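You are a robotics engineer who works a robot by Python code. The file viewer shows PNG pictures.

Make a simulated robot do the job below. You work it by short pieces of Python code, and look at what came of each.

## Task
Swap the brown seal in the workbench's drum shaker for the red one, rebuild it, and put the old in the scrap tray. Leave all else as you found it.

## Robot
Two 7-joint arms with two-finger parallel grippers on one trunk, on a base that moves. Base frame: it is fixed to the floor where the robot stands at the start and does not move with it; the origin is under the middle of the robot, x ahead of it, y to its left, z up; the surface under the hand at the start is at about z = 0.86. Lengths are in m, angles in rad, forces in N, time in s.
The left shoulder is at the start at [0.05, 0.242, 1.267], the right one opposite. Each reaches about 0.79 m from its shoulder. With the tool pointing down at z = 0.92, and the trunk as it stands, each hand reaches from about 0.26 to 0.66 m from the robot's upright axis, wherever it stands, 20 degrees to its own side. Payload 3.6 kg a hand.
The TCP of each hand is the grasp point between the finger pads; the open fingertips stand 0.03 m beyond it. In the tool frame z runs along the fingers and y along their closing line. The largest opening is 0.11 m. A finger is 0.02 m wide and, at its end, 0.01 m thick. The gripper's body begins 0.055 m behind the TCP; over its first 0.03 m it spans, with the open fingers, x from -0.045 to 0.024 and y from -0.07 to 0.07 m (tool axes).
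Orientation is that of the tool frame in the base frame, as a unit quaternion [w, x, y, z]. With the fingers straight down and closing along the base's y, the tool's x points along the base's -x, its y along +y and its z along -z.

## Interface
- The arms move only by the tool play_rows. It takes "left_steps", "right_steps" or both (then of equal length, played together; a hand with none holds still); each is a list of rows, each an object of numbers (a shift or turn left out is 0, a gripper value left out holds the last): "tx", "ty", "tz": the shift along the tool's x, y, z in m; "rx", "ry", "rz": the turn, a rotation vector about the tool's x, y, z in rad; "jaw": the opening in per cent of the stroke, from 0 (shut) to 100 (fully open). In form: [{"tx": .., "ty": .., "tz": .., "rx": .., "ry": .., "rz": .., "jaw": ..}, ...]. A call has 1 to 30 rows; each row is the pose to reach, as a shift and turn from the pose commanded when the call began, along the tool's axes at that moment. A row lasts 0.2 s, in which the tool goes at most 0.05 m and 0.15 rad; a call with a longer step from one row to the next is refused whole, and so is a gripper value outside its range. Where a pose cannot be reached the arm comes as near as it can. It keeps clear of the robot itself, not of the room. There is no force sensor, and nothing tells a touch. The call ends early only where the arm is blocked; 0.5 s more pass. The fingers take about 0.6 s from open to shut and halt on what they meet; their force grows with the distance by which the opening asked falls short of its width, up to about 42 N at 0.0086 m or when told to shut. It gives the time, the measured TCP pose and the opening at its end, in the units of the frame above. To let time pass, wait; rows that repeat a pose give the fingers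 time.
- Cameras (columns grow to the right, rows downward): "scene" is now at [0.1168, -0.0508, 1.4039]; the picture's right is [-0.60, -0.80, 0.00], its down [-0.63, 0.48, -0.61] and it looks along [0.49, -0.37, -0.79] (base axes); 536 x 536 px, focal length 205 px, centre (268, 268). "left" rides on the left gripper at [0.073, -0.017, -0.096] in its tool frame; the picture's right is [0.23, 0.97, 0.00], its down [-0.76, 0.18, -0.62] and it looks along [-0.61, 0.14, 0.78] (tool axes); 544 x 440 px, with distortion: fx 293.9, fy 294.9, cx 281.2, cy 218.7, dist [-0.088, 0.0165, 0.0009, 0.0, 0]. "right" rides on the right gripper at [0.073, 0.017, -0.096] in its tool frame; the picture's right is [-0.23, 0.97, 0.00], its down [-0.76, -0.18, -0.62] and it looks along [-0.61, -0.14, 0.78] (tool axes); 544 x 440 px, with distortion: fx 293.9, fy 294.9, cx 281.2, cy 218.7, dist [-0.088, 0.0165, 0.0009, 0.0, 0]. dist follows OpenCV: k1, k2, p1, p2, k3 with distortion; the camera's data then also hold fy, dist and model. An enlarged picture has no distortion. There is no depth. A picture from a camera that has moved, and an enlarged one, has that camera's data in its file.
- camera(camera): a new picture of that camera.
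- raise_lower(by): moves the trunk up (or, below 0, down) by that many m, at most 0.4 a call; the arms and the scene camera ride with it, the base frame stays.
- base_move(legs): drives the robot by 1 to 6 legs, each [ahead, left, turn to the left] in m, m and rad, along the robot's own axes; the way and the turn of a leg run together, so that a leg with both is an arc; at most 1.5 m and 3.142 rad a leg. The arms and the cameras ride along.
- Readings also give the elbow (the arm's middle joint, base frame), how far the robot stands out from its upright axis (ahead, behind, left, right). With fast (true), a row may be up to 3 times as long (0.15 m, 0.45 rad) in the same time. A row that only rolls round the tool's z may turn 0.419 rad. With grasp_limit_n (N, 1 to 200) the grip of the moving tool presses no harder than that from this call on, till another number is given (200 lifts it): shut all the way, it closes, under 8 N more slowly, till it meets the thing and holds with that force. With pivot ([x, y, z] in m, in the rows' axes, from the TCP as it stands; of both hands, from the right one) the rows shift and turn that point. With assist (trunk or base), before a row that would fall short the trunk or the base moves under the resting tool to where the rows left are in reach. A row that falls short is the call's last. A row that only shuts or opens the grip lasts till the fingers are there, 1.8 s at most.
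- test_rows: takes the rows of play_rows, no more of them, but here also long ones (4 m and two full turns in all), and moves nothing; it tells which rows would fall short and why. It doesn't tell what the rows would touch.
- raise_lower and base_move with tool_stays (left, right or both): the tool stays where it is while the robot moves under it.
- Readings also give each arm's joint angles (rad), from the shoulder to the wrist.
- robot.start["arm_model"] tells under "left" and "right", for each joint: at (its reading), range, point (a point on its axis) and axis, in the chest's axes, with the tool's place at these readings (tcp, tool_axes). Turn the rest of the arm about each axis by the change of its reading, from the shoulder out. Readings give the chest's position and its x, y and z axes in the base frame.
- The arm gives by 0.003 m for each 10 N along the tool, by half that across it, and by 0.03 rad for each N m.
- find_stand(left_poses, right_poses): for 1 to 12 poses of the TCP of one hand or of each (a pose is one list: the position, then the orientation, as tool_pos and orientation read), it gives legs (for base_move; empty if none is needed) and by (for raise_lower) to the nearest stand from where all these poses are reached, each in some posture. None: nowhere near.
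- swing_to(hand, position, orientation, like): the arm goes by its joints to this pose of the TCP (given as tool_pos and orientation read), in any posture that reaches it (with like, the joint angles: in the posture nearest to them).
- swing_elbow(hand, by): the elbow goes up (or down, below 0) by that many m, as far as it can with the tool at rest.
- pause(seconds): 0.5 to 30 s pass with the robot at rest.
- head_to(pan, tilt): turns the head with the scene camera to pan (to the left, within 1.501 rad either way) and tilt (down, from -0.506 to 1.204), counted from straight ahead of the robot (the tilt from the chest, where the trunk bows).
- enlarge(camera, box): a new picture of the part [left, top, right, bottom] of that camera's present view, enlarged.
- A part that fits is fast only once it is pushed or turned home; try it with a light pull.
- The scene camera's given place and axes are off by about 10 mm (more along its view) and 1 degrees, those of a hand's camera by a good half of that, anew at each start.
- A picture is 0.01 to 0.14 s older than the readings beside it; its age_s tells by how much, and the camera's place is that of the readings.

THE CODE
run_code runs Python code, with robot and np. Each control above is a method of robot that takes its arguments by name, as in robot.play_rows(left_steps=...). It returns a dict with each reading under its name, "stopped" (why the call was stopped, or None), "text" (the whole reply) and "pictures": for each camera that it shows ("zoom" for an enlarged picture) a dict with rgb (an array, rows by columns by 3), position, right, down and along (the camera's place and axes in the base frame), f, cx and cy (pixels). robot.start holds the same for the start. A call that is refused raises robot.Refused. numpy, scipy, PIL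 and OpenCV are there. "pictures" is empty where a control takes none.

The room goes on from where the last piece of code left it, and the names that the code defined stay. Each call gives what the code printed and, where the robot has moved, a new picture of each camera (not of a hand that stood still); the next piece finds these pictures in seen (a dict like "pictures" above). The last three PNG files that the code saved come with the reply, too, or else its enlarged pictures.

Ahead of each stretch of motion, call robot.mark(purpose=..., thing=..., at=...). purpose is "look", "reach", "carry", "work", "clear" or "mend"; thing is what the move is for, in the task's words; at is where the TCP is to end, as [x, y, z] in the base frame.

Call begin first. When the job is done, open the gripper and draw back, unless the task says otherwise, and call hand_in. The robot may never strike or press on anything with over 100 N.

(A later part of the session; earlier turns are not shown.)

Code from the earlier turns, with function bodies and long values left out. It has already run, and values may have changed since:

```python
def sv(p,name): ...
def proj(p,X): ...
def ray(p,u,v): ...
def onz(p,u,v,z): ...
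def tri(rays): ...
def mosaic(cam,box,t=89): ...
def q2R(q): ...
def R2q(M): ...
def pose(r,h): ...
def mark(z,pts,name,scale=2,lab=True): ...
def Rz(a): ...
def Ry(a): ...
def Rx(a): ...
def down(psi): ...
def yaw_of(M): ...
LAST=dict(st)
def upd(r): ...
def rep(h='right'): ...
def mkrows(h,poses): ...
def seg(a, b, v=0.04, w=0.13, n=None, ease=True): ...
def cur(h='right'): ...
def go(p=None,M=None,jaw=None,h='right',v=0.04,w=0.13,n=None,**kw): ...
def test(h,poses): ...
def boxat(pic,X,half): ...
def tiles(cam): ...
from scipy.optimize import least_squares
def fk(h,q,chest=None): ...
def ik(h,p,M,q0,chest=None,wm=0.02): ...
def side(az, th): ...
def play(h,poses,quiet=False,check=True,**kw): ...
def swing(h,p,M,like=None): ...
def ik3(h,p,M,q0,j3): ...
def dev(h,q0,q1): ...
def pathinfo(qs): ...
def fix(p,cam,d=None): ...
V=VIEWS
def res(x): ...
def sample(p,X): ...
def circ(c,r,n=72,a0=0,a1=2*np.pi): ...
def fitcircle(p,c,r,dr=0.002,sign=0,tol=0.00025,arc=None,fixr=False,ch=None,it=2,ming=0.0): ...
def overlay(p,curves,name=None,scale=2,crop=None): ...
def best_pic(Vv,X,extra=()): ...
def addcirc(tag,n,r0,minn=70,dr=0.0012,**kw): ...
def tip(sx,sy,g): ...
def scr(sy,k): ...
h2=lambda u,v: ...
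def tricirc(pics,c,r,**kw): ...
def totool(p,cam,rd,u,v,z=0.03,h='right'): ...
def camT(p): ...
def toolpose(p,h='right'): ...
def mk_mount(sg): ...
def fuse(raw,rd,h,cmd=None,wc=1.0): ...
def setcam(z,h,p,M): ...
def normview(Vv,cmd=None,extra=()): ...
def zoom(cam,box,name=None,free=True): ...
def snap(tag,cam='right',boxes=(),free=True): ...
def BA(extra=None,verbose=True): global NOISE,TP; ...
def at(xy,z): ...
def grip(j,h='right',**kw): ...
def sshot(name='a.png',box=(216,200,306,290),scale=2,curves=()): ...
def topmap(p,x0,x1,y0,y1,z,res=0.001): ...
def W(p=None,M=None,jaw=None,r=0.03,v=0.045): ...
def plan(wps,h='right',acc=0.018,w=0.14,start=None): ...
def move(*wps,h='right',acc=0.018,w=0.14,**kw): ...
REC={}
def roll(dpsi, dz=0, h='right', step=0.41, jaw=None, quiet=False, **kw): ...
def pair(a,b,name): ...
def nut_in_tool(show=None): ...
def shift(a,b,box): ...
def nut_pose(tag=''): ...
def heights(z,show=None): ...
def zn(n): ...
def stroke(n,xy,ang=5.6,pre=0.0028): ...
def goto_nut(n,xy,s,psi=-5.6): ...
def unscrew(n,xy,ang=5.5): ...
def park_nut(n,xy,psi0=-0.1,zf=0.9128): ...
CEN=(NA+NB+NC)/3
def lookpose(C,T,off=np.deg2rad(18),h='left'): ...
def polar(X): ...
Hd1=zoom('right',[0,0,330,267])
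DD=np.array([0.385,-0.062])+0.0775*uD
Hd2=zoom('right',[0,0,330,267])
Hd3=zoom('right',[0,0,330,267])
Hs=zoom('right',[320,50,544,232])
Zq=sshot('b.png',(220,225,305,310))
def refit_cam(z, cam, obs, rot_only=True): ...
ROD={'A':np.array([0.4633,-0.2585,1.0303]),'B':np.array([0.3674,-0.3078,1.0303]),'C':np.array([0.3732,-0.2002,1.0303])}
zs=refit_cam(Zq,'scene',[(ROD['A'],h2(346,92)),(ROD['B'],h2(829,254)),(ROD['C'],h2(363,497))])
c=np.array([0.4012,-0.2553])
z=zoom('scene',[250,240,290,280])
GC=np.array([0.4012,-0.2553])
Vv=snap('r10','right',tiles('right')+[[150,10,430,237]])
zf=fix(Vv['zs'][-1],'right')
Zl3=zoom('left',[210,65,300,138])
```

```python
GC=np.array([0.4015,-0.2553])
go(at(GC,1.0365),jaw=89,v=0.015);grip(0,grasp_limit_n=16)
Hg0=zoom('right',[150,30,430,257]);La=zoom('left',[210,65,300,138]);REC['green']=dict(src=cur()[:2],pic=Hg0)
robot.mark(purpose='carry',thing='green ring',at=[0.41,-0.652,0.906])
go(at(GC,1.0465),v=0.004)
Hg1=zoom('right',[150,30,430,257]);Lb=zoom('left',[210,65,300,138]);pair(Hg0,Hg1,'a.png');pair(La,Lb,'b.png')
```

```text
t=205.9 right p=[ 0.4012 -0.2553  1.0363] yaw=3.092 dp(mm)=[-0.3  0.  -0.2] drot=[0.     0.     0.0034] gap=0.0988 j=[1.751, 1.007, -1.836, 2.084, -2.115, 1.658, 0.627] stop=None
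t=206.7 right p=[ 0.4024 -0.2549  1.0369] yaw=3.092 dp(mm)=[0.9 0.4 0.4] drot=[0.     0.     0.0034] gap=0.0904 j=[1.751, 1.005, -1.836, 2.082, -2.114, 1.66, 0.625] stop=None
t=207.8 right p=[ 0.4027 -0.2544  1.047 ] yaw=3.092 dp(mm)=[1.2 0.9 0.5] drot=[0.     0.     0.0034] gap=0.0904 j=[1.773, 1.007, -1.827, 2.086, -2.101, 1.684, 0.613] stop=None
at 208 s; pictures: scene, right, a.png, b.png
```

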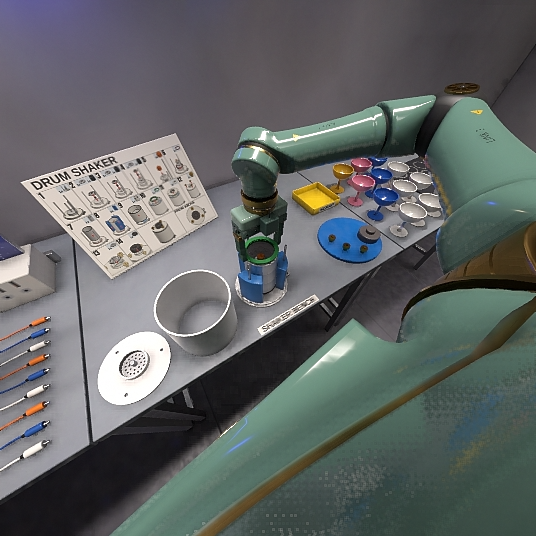

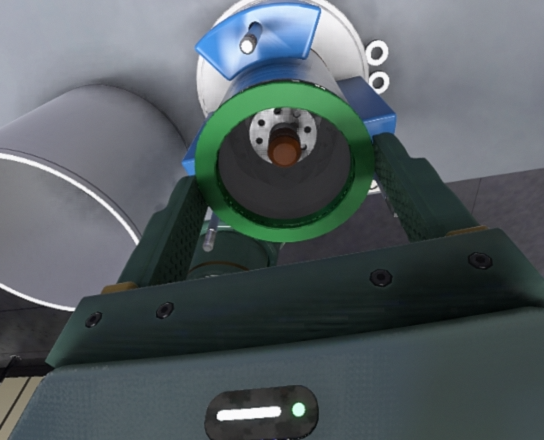

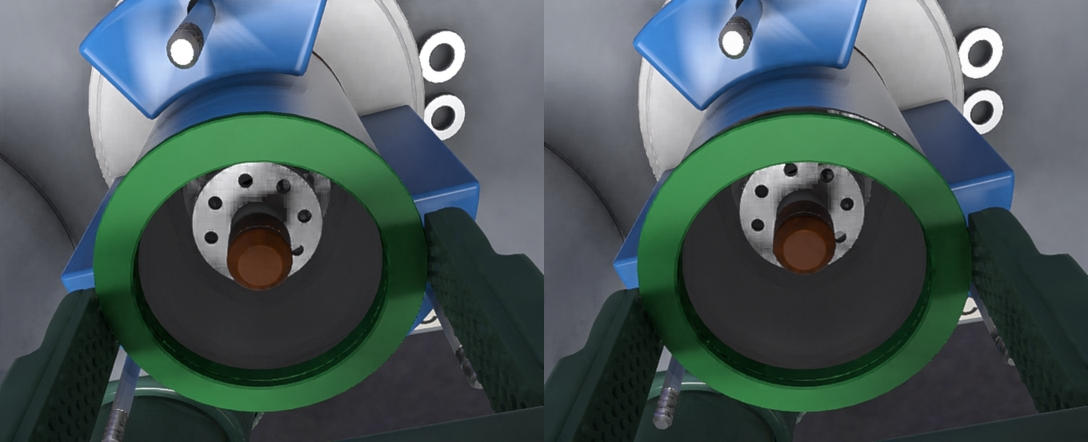

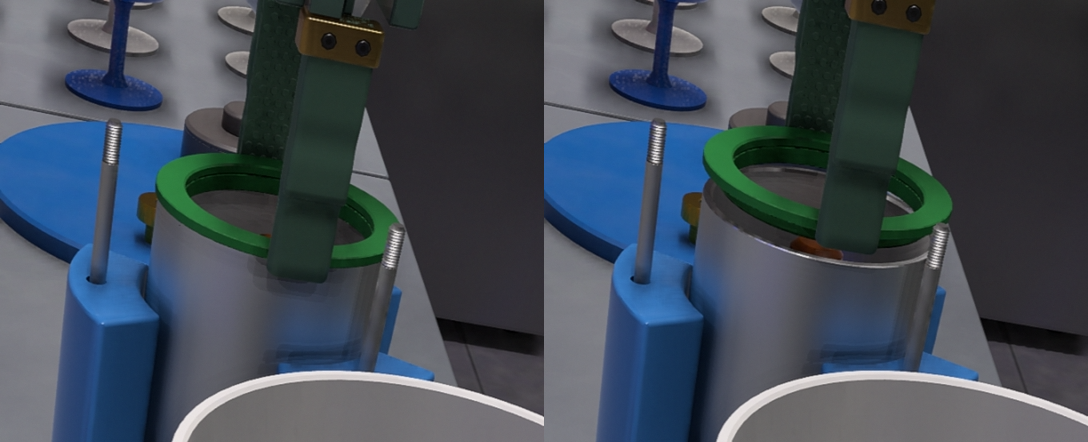

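```python
d=np.array([0.412,-0.652])
move(W(at(GC,1.095),v=0.03,r=0.02),W([0.405,-0.42,1.095],down(-3.0),r=0.07),W(at(d,0.97),down(-2.77),r=0.04),W(at(d,0.918),v=0.02,r=0),W(at(d,0.909),v=0.005))
Ha=zoom('right',[150,30,430,257]);Sa=zoom('scene',[322,210,382,270])
go(at(d,0.9055),v=0.003);Hb=zoom('right',[150,30,430,257]);Sb=zoom('scene',[322,210,382,270])
pair(Ha,Hb,'a.png');pair(Sa,Sb,'b.png')
```

```text
rows 18
t=211.9 right p=[ 0.412  -0.6523  0.9093] yaw=-2.773 dp(mm)=[ 0.  -0.3  0.3] drot=[ 0.      0.     -0.0035] gap=0.0904 j=[1.482, 1.176, -2.049, 0.836, -1.506, 1.251, -1.147] stop=None
t=212.8 right p=[ 0.4112 -0.6517  0.9067] yaw=-2.775 dp(mm)=[-0.8  0.3  1.2] drot=[-0.0023  0.0016 -0.0054] gap=0.0904 j=[1.47, 1.173, -2.047, 0.831, -1.497, 1.243, -1.147] stop=None
at 213 s; pictures: scene, right, a.png, b.png
```

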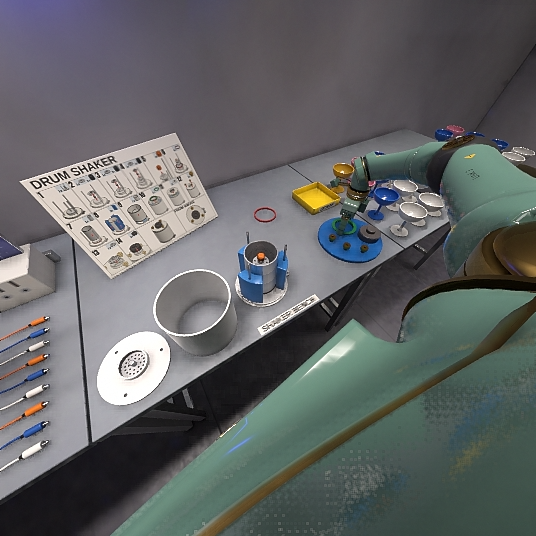

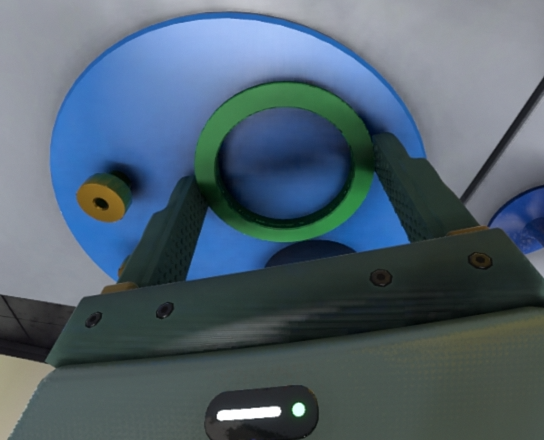

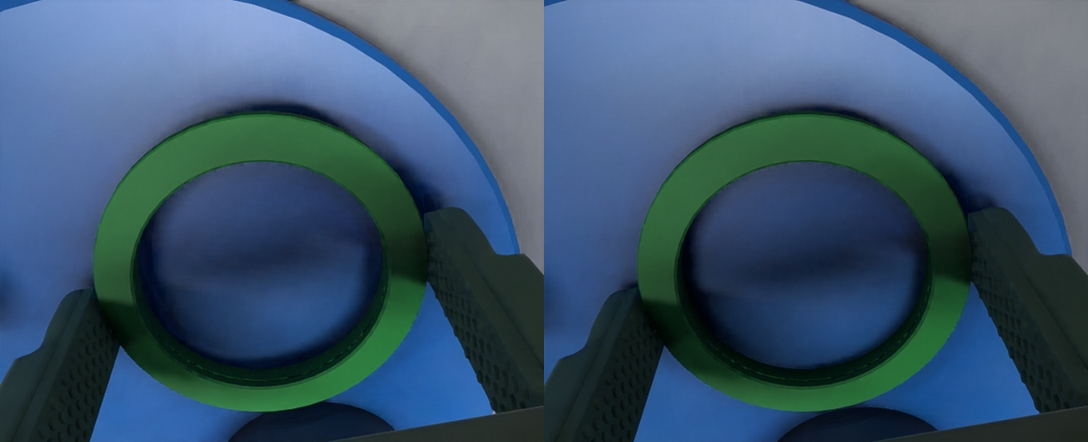

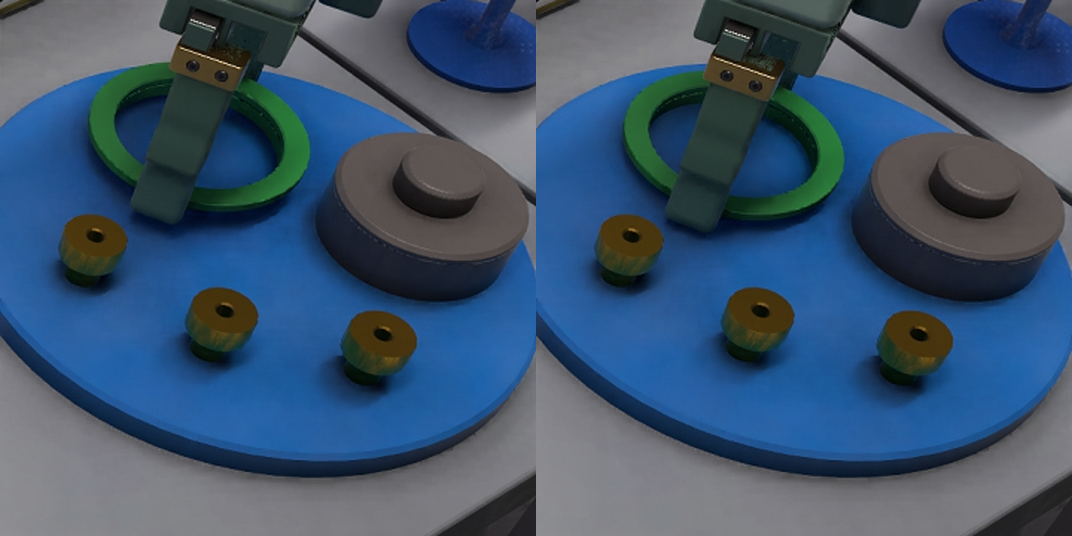

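```python
robot.mark(purpose='clear',thing='green ring',at=list(at(d,0.96)))
grip(90);Hc=zoom('right',[150,30,430,257]);print(shift(Hb,Hc,(160,100,360,190)));REC['green']['dst']=cur()[:2]
AZ={k:np.arctan2(*(ROD[k][:2]-CEN)[::-1]) for k in 'ABC'};PSI={'A':AZ['A']-np.pi,'B':AZ['B']-np.pi,'C':AZ['C']-np.pi};print(PSI)
def block_view(k):
    Vv=snap('b'+k,'right',[[170,40,400,226]]);zf=fix(Vv['zs'][-1],'right')
    overlay(zf,[sector(k,.972),[ROD[k]],circ(at(ROD[k],.972),.00375,12)],'a.png');return zf
def sector(k,z,c=None,az=None,n=12):
    az=AZ[k] if az is None else az;c=CEN if c is None else c;h=np.deg2rad(29.5)
    P=[(r,a) for r in(.0465,.0715) for a in np.linspace(-h,h,n)]+[(r,a) for a in(-h,h) for r in np.linspace(.0465,.0715,6)]
    return np.array([[c[0]+r*np.cos(az+a),c[1]+r*np.sin(az+a),z] for r,a in P])
xy=ROD['B'][:2]
robot.mark(purpose='reach',thing='first blue block',at=list(at(xy,0.982)))
move(W(at(d,0.97),r=0.03,v=0.03),W([0.39,-0.52,1.09],down(-3.8),r=0.07),W(at(xy,1.095),down(PSI['B']),76,r=0.015),W(at(xy,1.03),v=0.025),w=0.148)
zf=block_view('B');Sb=sshot('b.png',(230,215,320,305))
```

```text
t=213.4 right p=[ 0.4114 -0.6512  0.9066] yaw=-2.770 dp(mm)=[-0.6  0.8  1.1] drot=[0.0016 0.0023 0.0005] gap=0.0992 j=[1.47, 1.173, -2.046, 0.833, -1.499, 1.244, -1.15] stop=None
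[2.08 0.9  0.99]
{'A': np.float64(-3.1883974203447556), 'B': np.float64(-5.289408849943544), 'C': np.float64(-1.1002657013642039)}
rows 23
t=219.0 right p=[ 0.3663 -0.3078  1.0314] yaw=0.992 dp(mm)=[-1.1  0.   1.4] drot=[-0.0018 -0.001  -0.0021] gap=0.0844 j=[1.719, 1.218, -1.829, 2.185, -2.175, 1.677, 2.615] stop=None
at 219 s; pictures: scene, right, a.png, b.png
```

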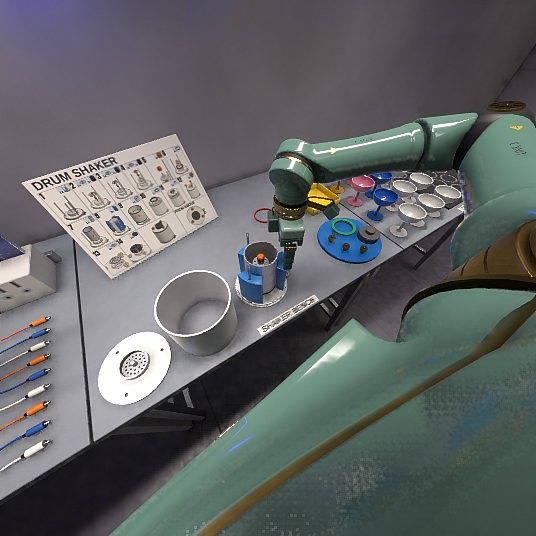

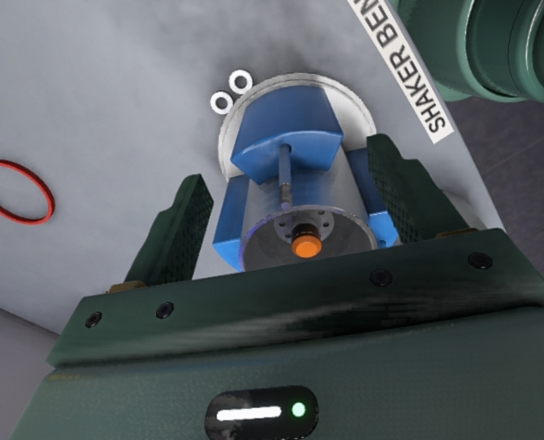

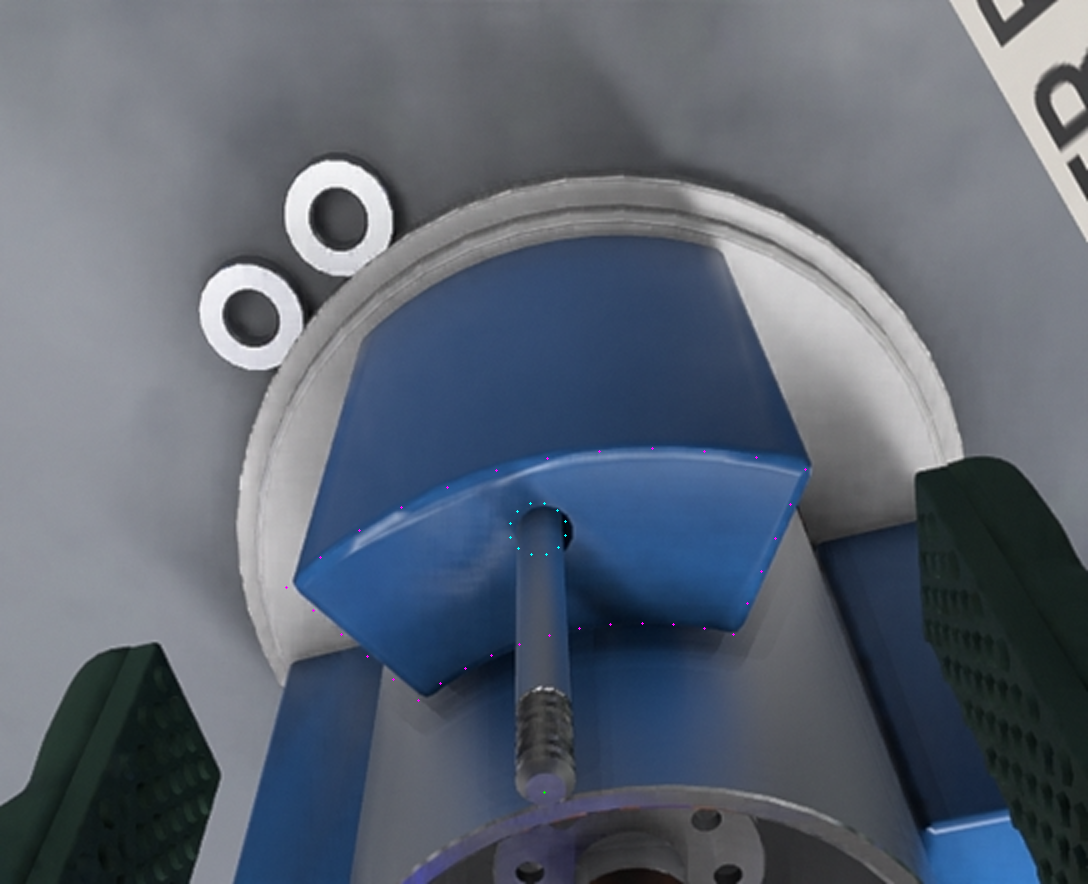

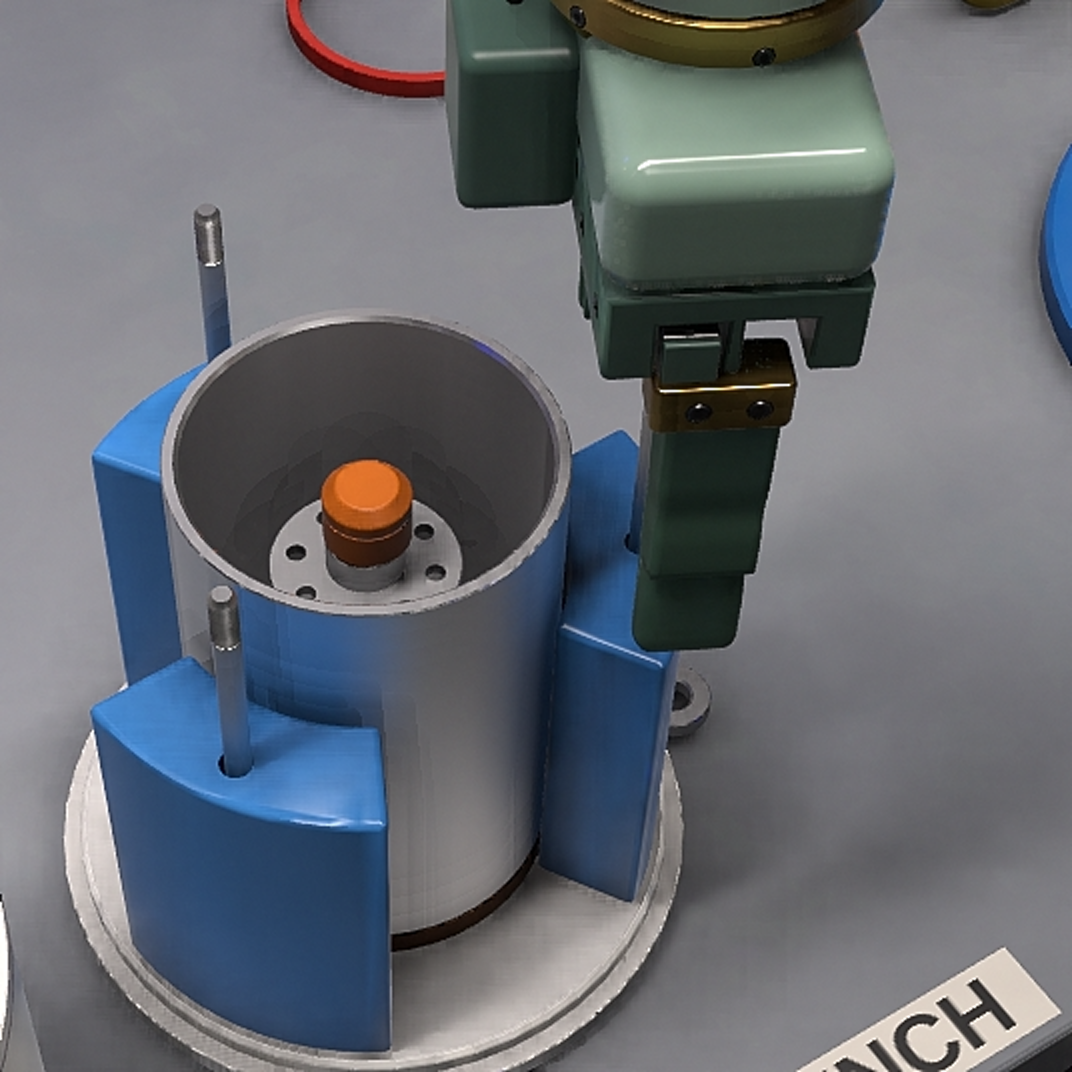

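```python
def lbox(X,half=45): 
    p=fix(V['l1']['full'],'left');return boxat(p,X,half)
def sbox(X,half=45):
    p=fix(V['s9']['full'],'scene');return boxat(p,X,half)
def pull_block(k,zg=0.982):
    xy=ROD[k][:2]
    go(at(xy,zg),jaw=72,v=0.02,quiet=True);grip(0,grasp_limit_n=30)
    r=dict(src=cur()[:2],pic0=zoom('right',[170,40,400,226]))
    robot.mark(purpose='carry',thing='blue block',at=list(at(BSPOT[k],0.97)))
    move(W(at(xy,zg+0.012),v=0.008,r=0),W(at(xy,zg+0.165),v=0.03),acc=0.014)
    r['up']=cur()[:2];r['pic1']=zoom('right',[170,40,400,226]);r['l']=zoom('left',lbox(ROD[k]+[0,0,.01]));r['s']=zoom('scene',sbox(ROD[k]+[0,0,.02]));r['h']=zoom('right',[230,40,350,137])
    REC['blk'+k]=r;pair(r['pic0'],r['pic1'],'a.png');overlay(fix(r['l'],'left'),[[ROD[k]]],'b.png');overlay(fix(r['s'],'scene'),[[ROD[k]],sector(k,.870+.165)],'c.png')
BSPOT={'B':np.array([0.515,0.06]),'A':np.array([0.52,-0.04]),'C':np.array([0.525,-0.135])}
pull_block('B')
```

```text
t=221.5 right p=[ 0.3677 -0.3082  0.9837] yaw=0.992 dp(mm)=[ 0.3 -0.4  1.7] drot=[ 0.0037 -0.0026 -0.0021] gap=0.0715 j=[1.592, 1.196, -1.848, 2.142, -2.231, 1.548, 2.674] stop=None
rows 9
t=223.8 right p=[ 0.3681 -0.3082  1.1491] yaw=0.992 dp(mm)=[ 0.7 -0.4  2.1] drot=[ 0.0037 -0.0026 -0.0021] gap=0.0715 j=[2.023, 1.22, -1.754, 2.171, -2.035, 2.0, 2.435] stop=None
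at 224 s; pictures: scene, right, a.png, b.png, c.png
```

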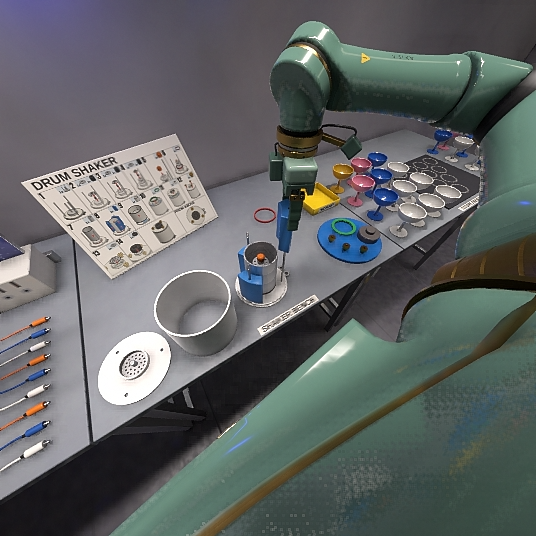

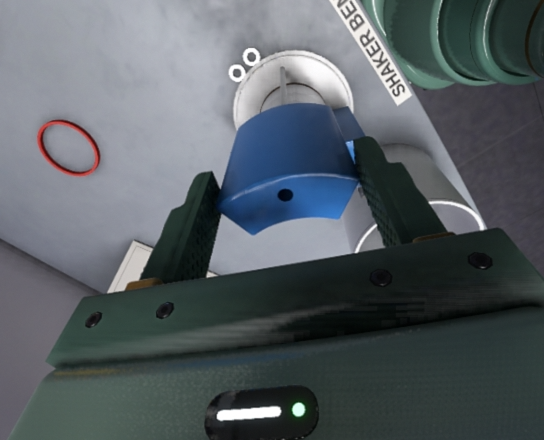

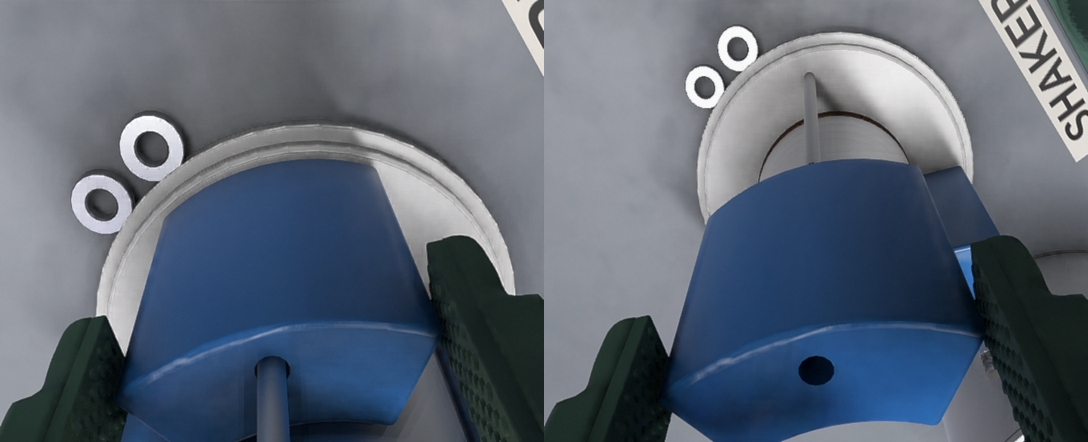

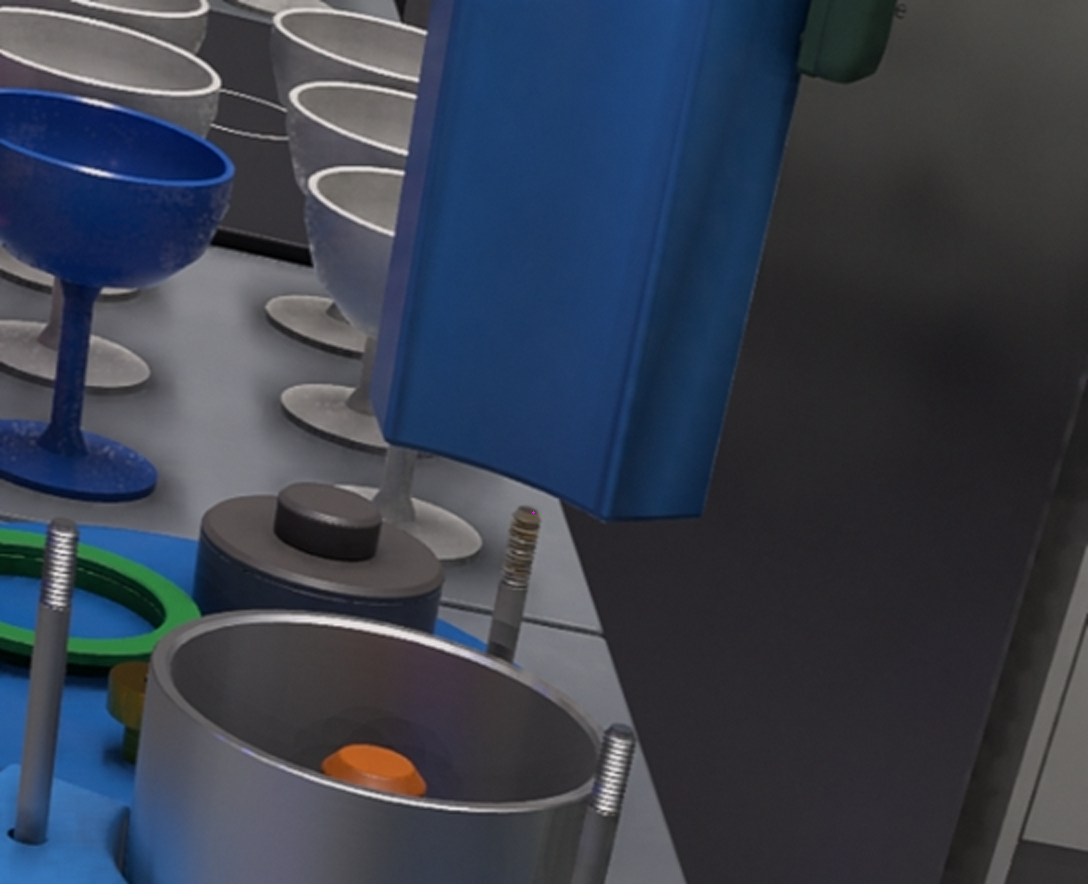

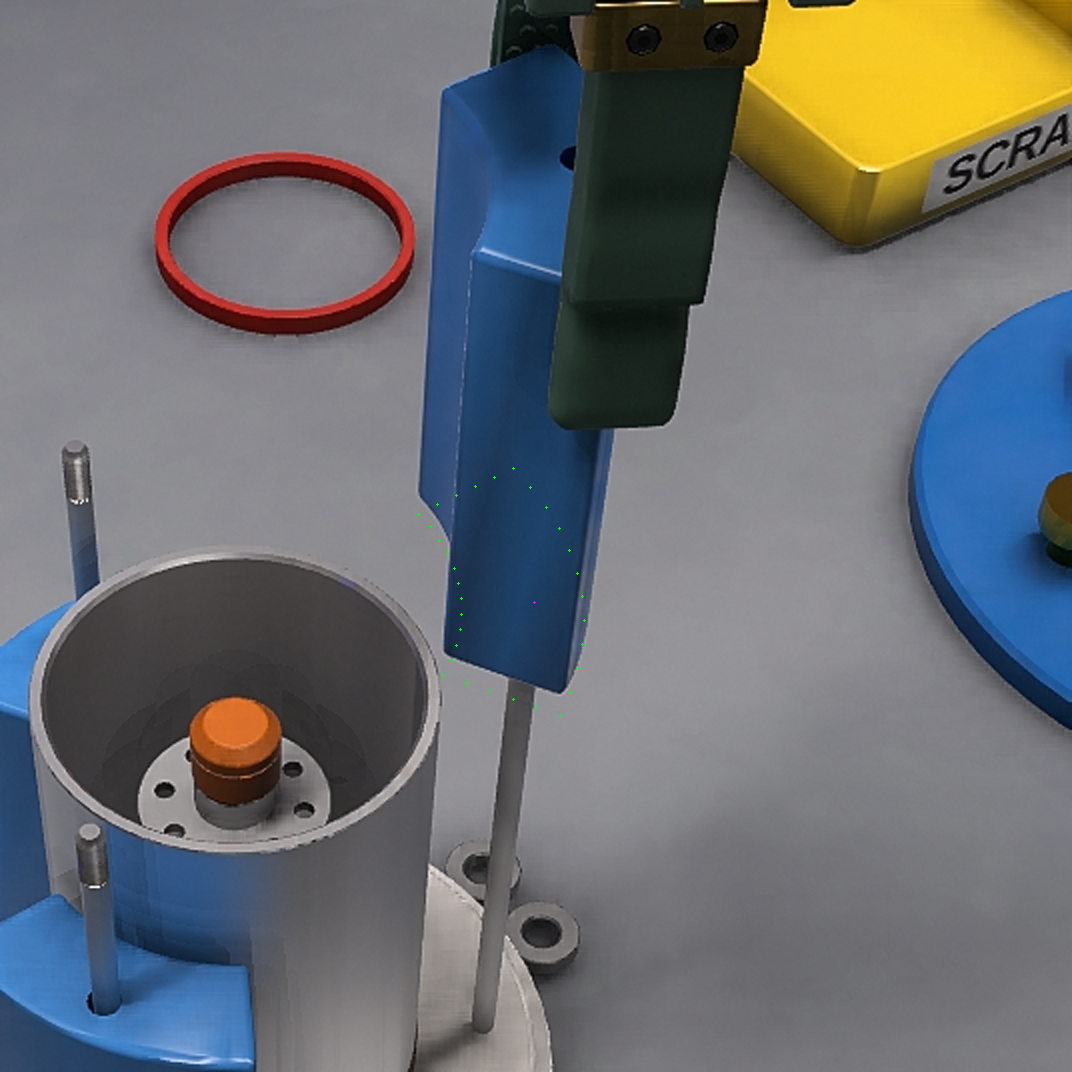

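```python
def park_block(k,zf=0.967,psi=-3.14):
    xy=ROD[k][:2];s=BSPOT[k];p0=PSI[k]
    move(W(at(xy,1.17),v=0.03,r=0.015),W(at(s,1.165),down(psi),r=0.02),W(at(s,0.99),v=0.04,r=0),W(at(s,zf+0.007),v=0.01),w=0.148,acc=0.014)
    d0=LAST['right_tool_pos'][2]-cur()[0][2]
    go(at(s,zf),v=0.004)
    return zoom('right',[170,40,400,226])
Ha=park_block('B');pair(REC['blkB']['pic1'],Ha,'a.png');sshot('b.png',sbox(at(BSPOT['B'],0.9)));
```

```text
rows 25
t=229.4 right p=[0.5149 0.0609 0.9753] yaw=-3.138 dp(mm)=[-0.1  0.9  1.3] drot=[0.     0.     0.0024] gap=0.0715 j=[1.595, -0.152, -1.894, 0.916, -1.871, 1.529, 0.606] stop=None
t=230.2 right p=[0.5143 0.0607 0.9701] yaw=-3.138 dp(mm)=[-0.7  0.7  3.1] drot=[0.     0.     0.0024] gap=0.0715 j=[1.583, -0.155, -1.897, 0.906, -1.873, 1.522, 0.604] stop=None
at 230 s; pictures: scene, right, a.png, b.png
```

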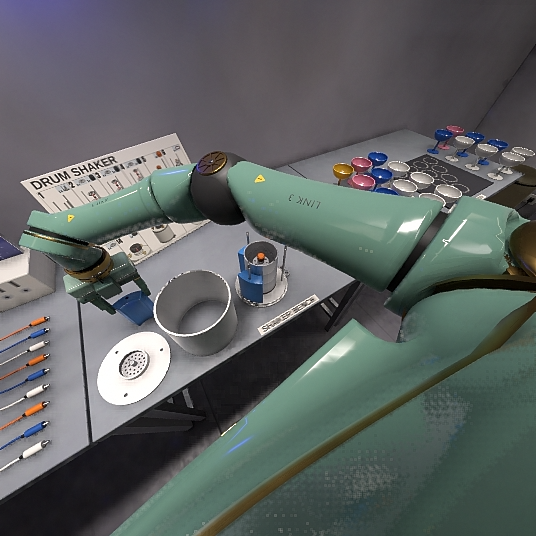

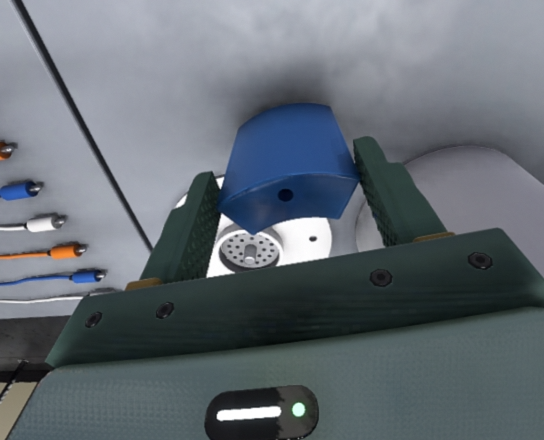

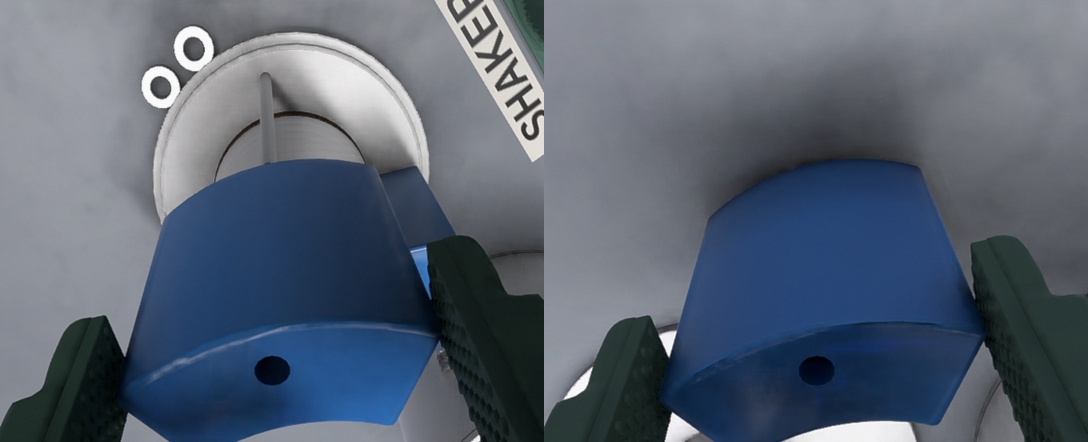

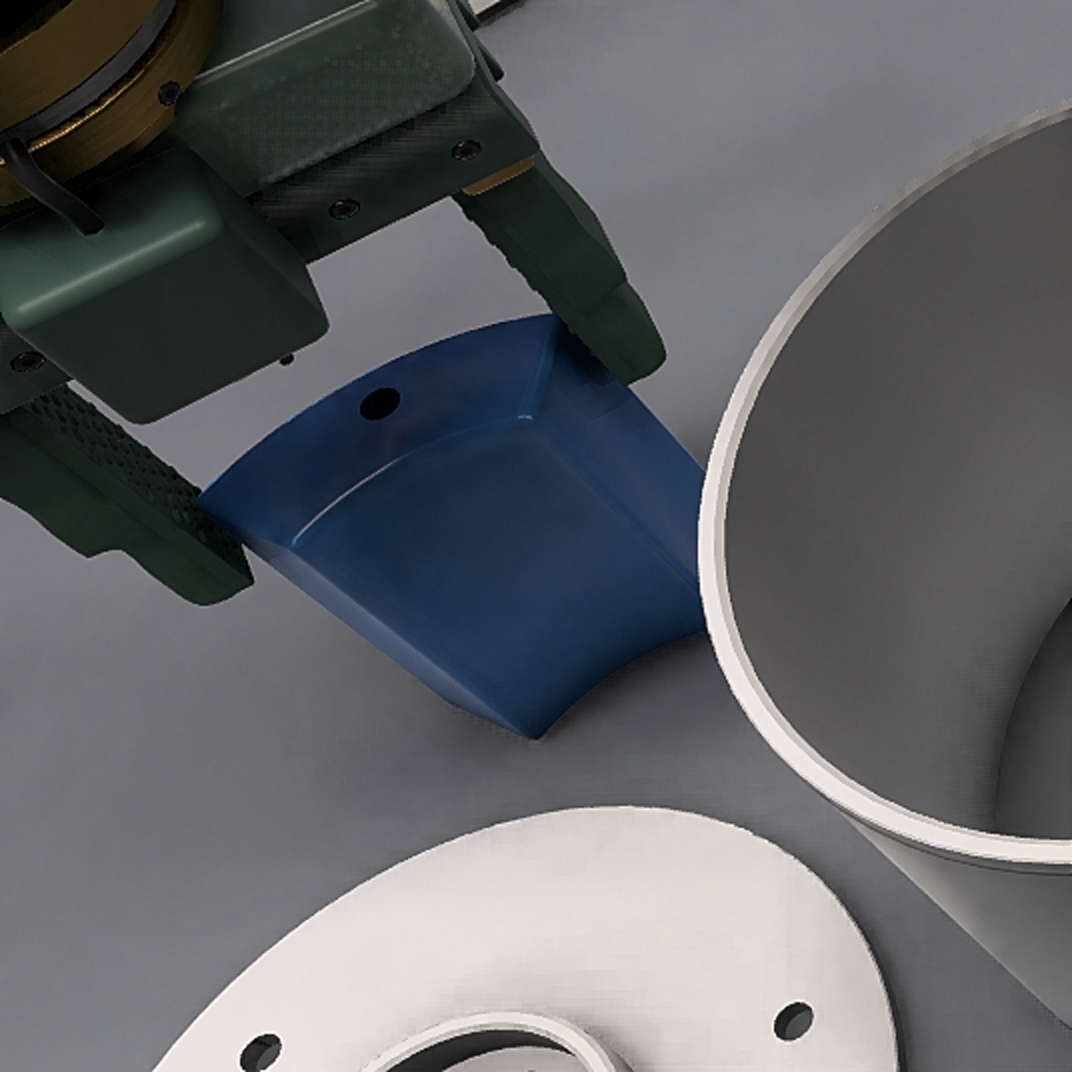

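```python
def release_block(k,z=0.9685):
    s=BSPOT[k];robot.mark(purpose='clear',thing='blue block',at=list(at(s,1.05)))
    a=cur();Ha=zoom('right',[170,40,400,226])
    play('right',[(at(s,z),a[1],66),(at(s,z),a[1],72),(at(s,z),a[1],72)],check=False)
    Hb=zoom('right',[170,40,400,226]);REC['blk'+k]['dst']=cur()[:2];REC['blk'+k]['picd']=Hb
    print('shift on release',shift(Ha,Hb,(245,345,300,395)))
def goto_block(k,s):
    xy=ROD[k][:2];robot.mark(purpose='reach',thing='blue block',at=list(at(xy,0.982)))
    move(W(at(s,1.01),v=0.03,r=0),W(at(s,1.095),r=0.035),W(at(xy,1.095),down(PSI[k]),76,r=0.015),W(at(xy,1.03),v=0.025),w=0.148)
    return block_view(k)
release_block('B');zf=goto_block('A',BSPOT['B'])
```

```text
t=231.1 right p=[0.514  0.061  0.9699] yaw=-3.138 dp(mm)=[-1.   1.   1.4] drot=[-0.      0.002   0.0024] gap=0.0793 j=[1.583, -0.155, -1.897, 0.908, -1.873, 1.522, 0.606] stop=None
shift on release [ 0.54 -2.98  0.99]
rows 17
t=234.9 right p=[ 0.464  -0.2583  1.0307] yaw=3.096 dp(mm)=[0.7 0.2 0.7] drot=[-0.     -0.002   0.0008] gap=0.0829 j=[1.85, 0.86, -1.984, 1.815, -1.957, 1.527, 0.522] stop=None
at 235 s; pictures: scene, right, a.png
```

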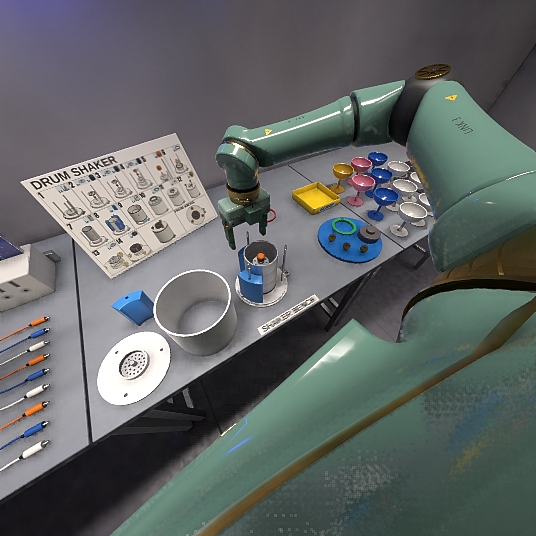

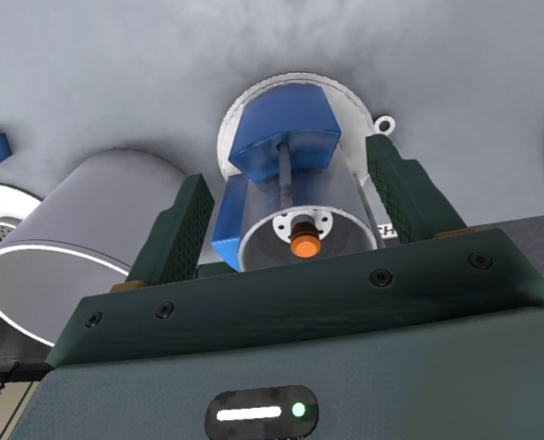

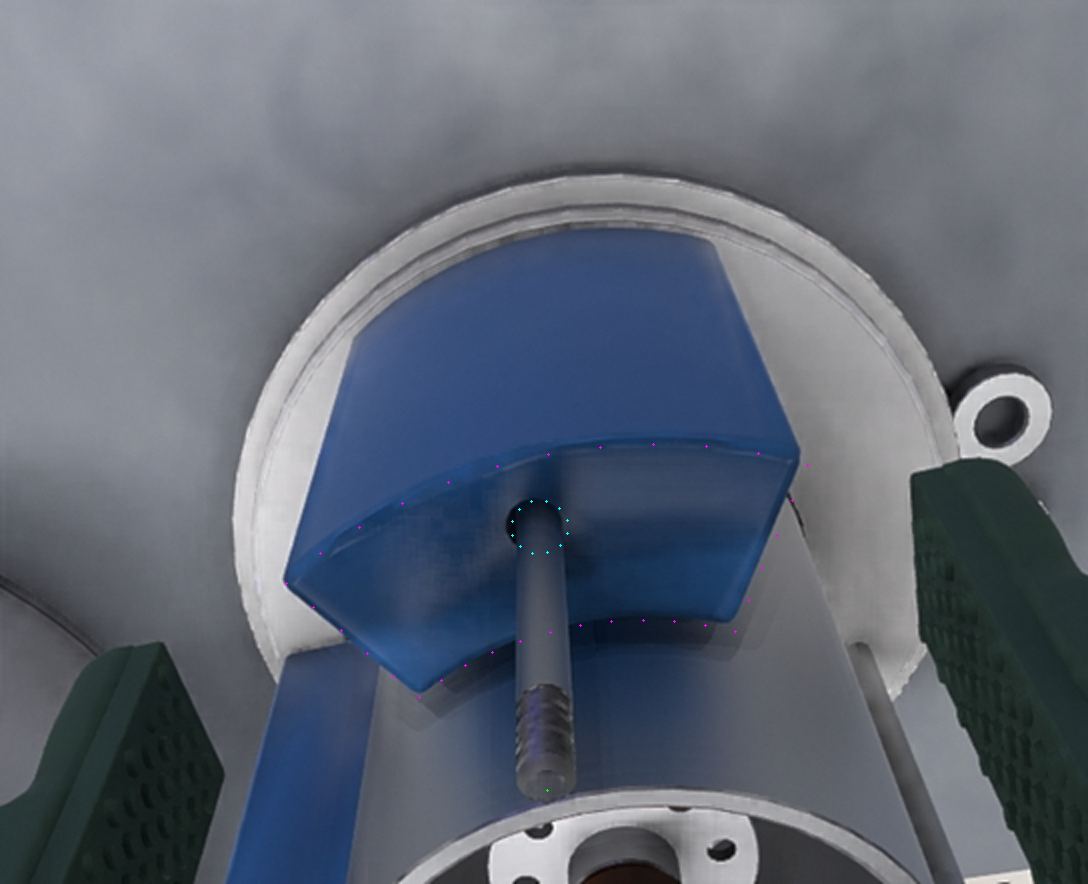

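```python
pull_block('A');Ha=park_block('A',zf=0.9675);pair(REC['blkA']['pic1'],Ha,'b.png')
release_block('A',0.968);zf=goto_block('C',BSPOT['A'])
```

```text
t=237.7 right p=[ 0.4634 -0.2581  0.9827] yaw=3.094 dp(mm)=[0.1 0.4 0.7] drot=[-0.002   0.002  -0.0012] gap=0.0712 j=[1.737, 0.838, -1.993, 1.773, -1.997, 1.431, 0.564] stop=None
rows 9
t=240.6 right p=[ 0.4629 -0.2587  1.1466] yaw=3.096 dp(mm)=[-0.4 -0.2 -0.4] drot=[0.     0.     0.0008] gap=0.0712 j=[2.082, 0.866, -1.922, 1.799, -1.873, 1.805, 0.358] stop=None
rows 17
t=244.5 right p=[ 0.52   -0.0406  0.9755] yaw=-3.138 dp(mm)=[ 0.  -0.6  1. ] drot=[-0.      0.004   0.0024] gap=0.0712 j=[1.616, 0.166, -1.888, 1.236, -1.923, 1.491, 0.627] stop=None
t=245.4 right p=[ 0.5187 -0.0397  0.9692] yaw=-3.138 dp(mm)=[-1.3  0.3  1.7] drot=[-0.      0.004   0.0024] gap=0.0712 j=[1.604, 0.161, -1.892, 1.223, -1.927, 1.48, 0.625] stop=None
t=246.6 right p=[ 0.52   -0.0397  0.9687] yaw=-3.138 dp(mm)=[0.  0.3 0.7] drot=[-0.      0.006   0.0024] gap=0.0792 j=[1.602, 0.161, -1.892, 1.223, -1.927, 1.48, 0.625] stop=None
shift on release [-2.34  1.1   0.99]
rows 21
t=252.0 right p=[ 0.3733 -0.1993  1.0294] yaw=-1.103 dp(mm)=[ 0.1  0.9 -0.6] drot=[ 0.      0.     -0.0025] gap=0.0835 j=[1.941, 0.817, -2.1, 2.18, -1.991, 1.422, -1.134] stop=None
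at 252 s; pictures: scene, right, c.png, b.png, a.png
```

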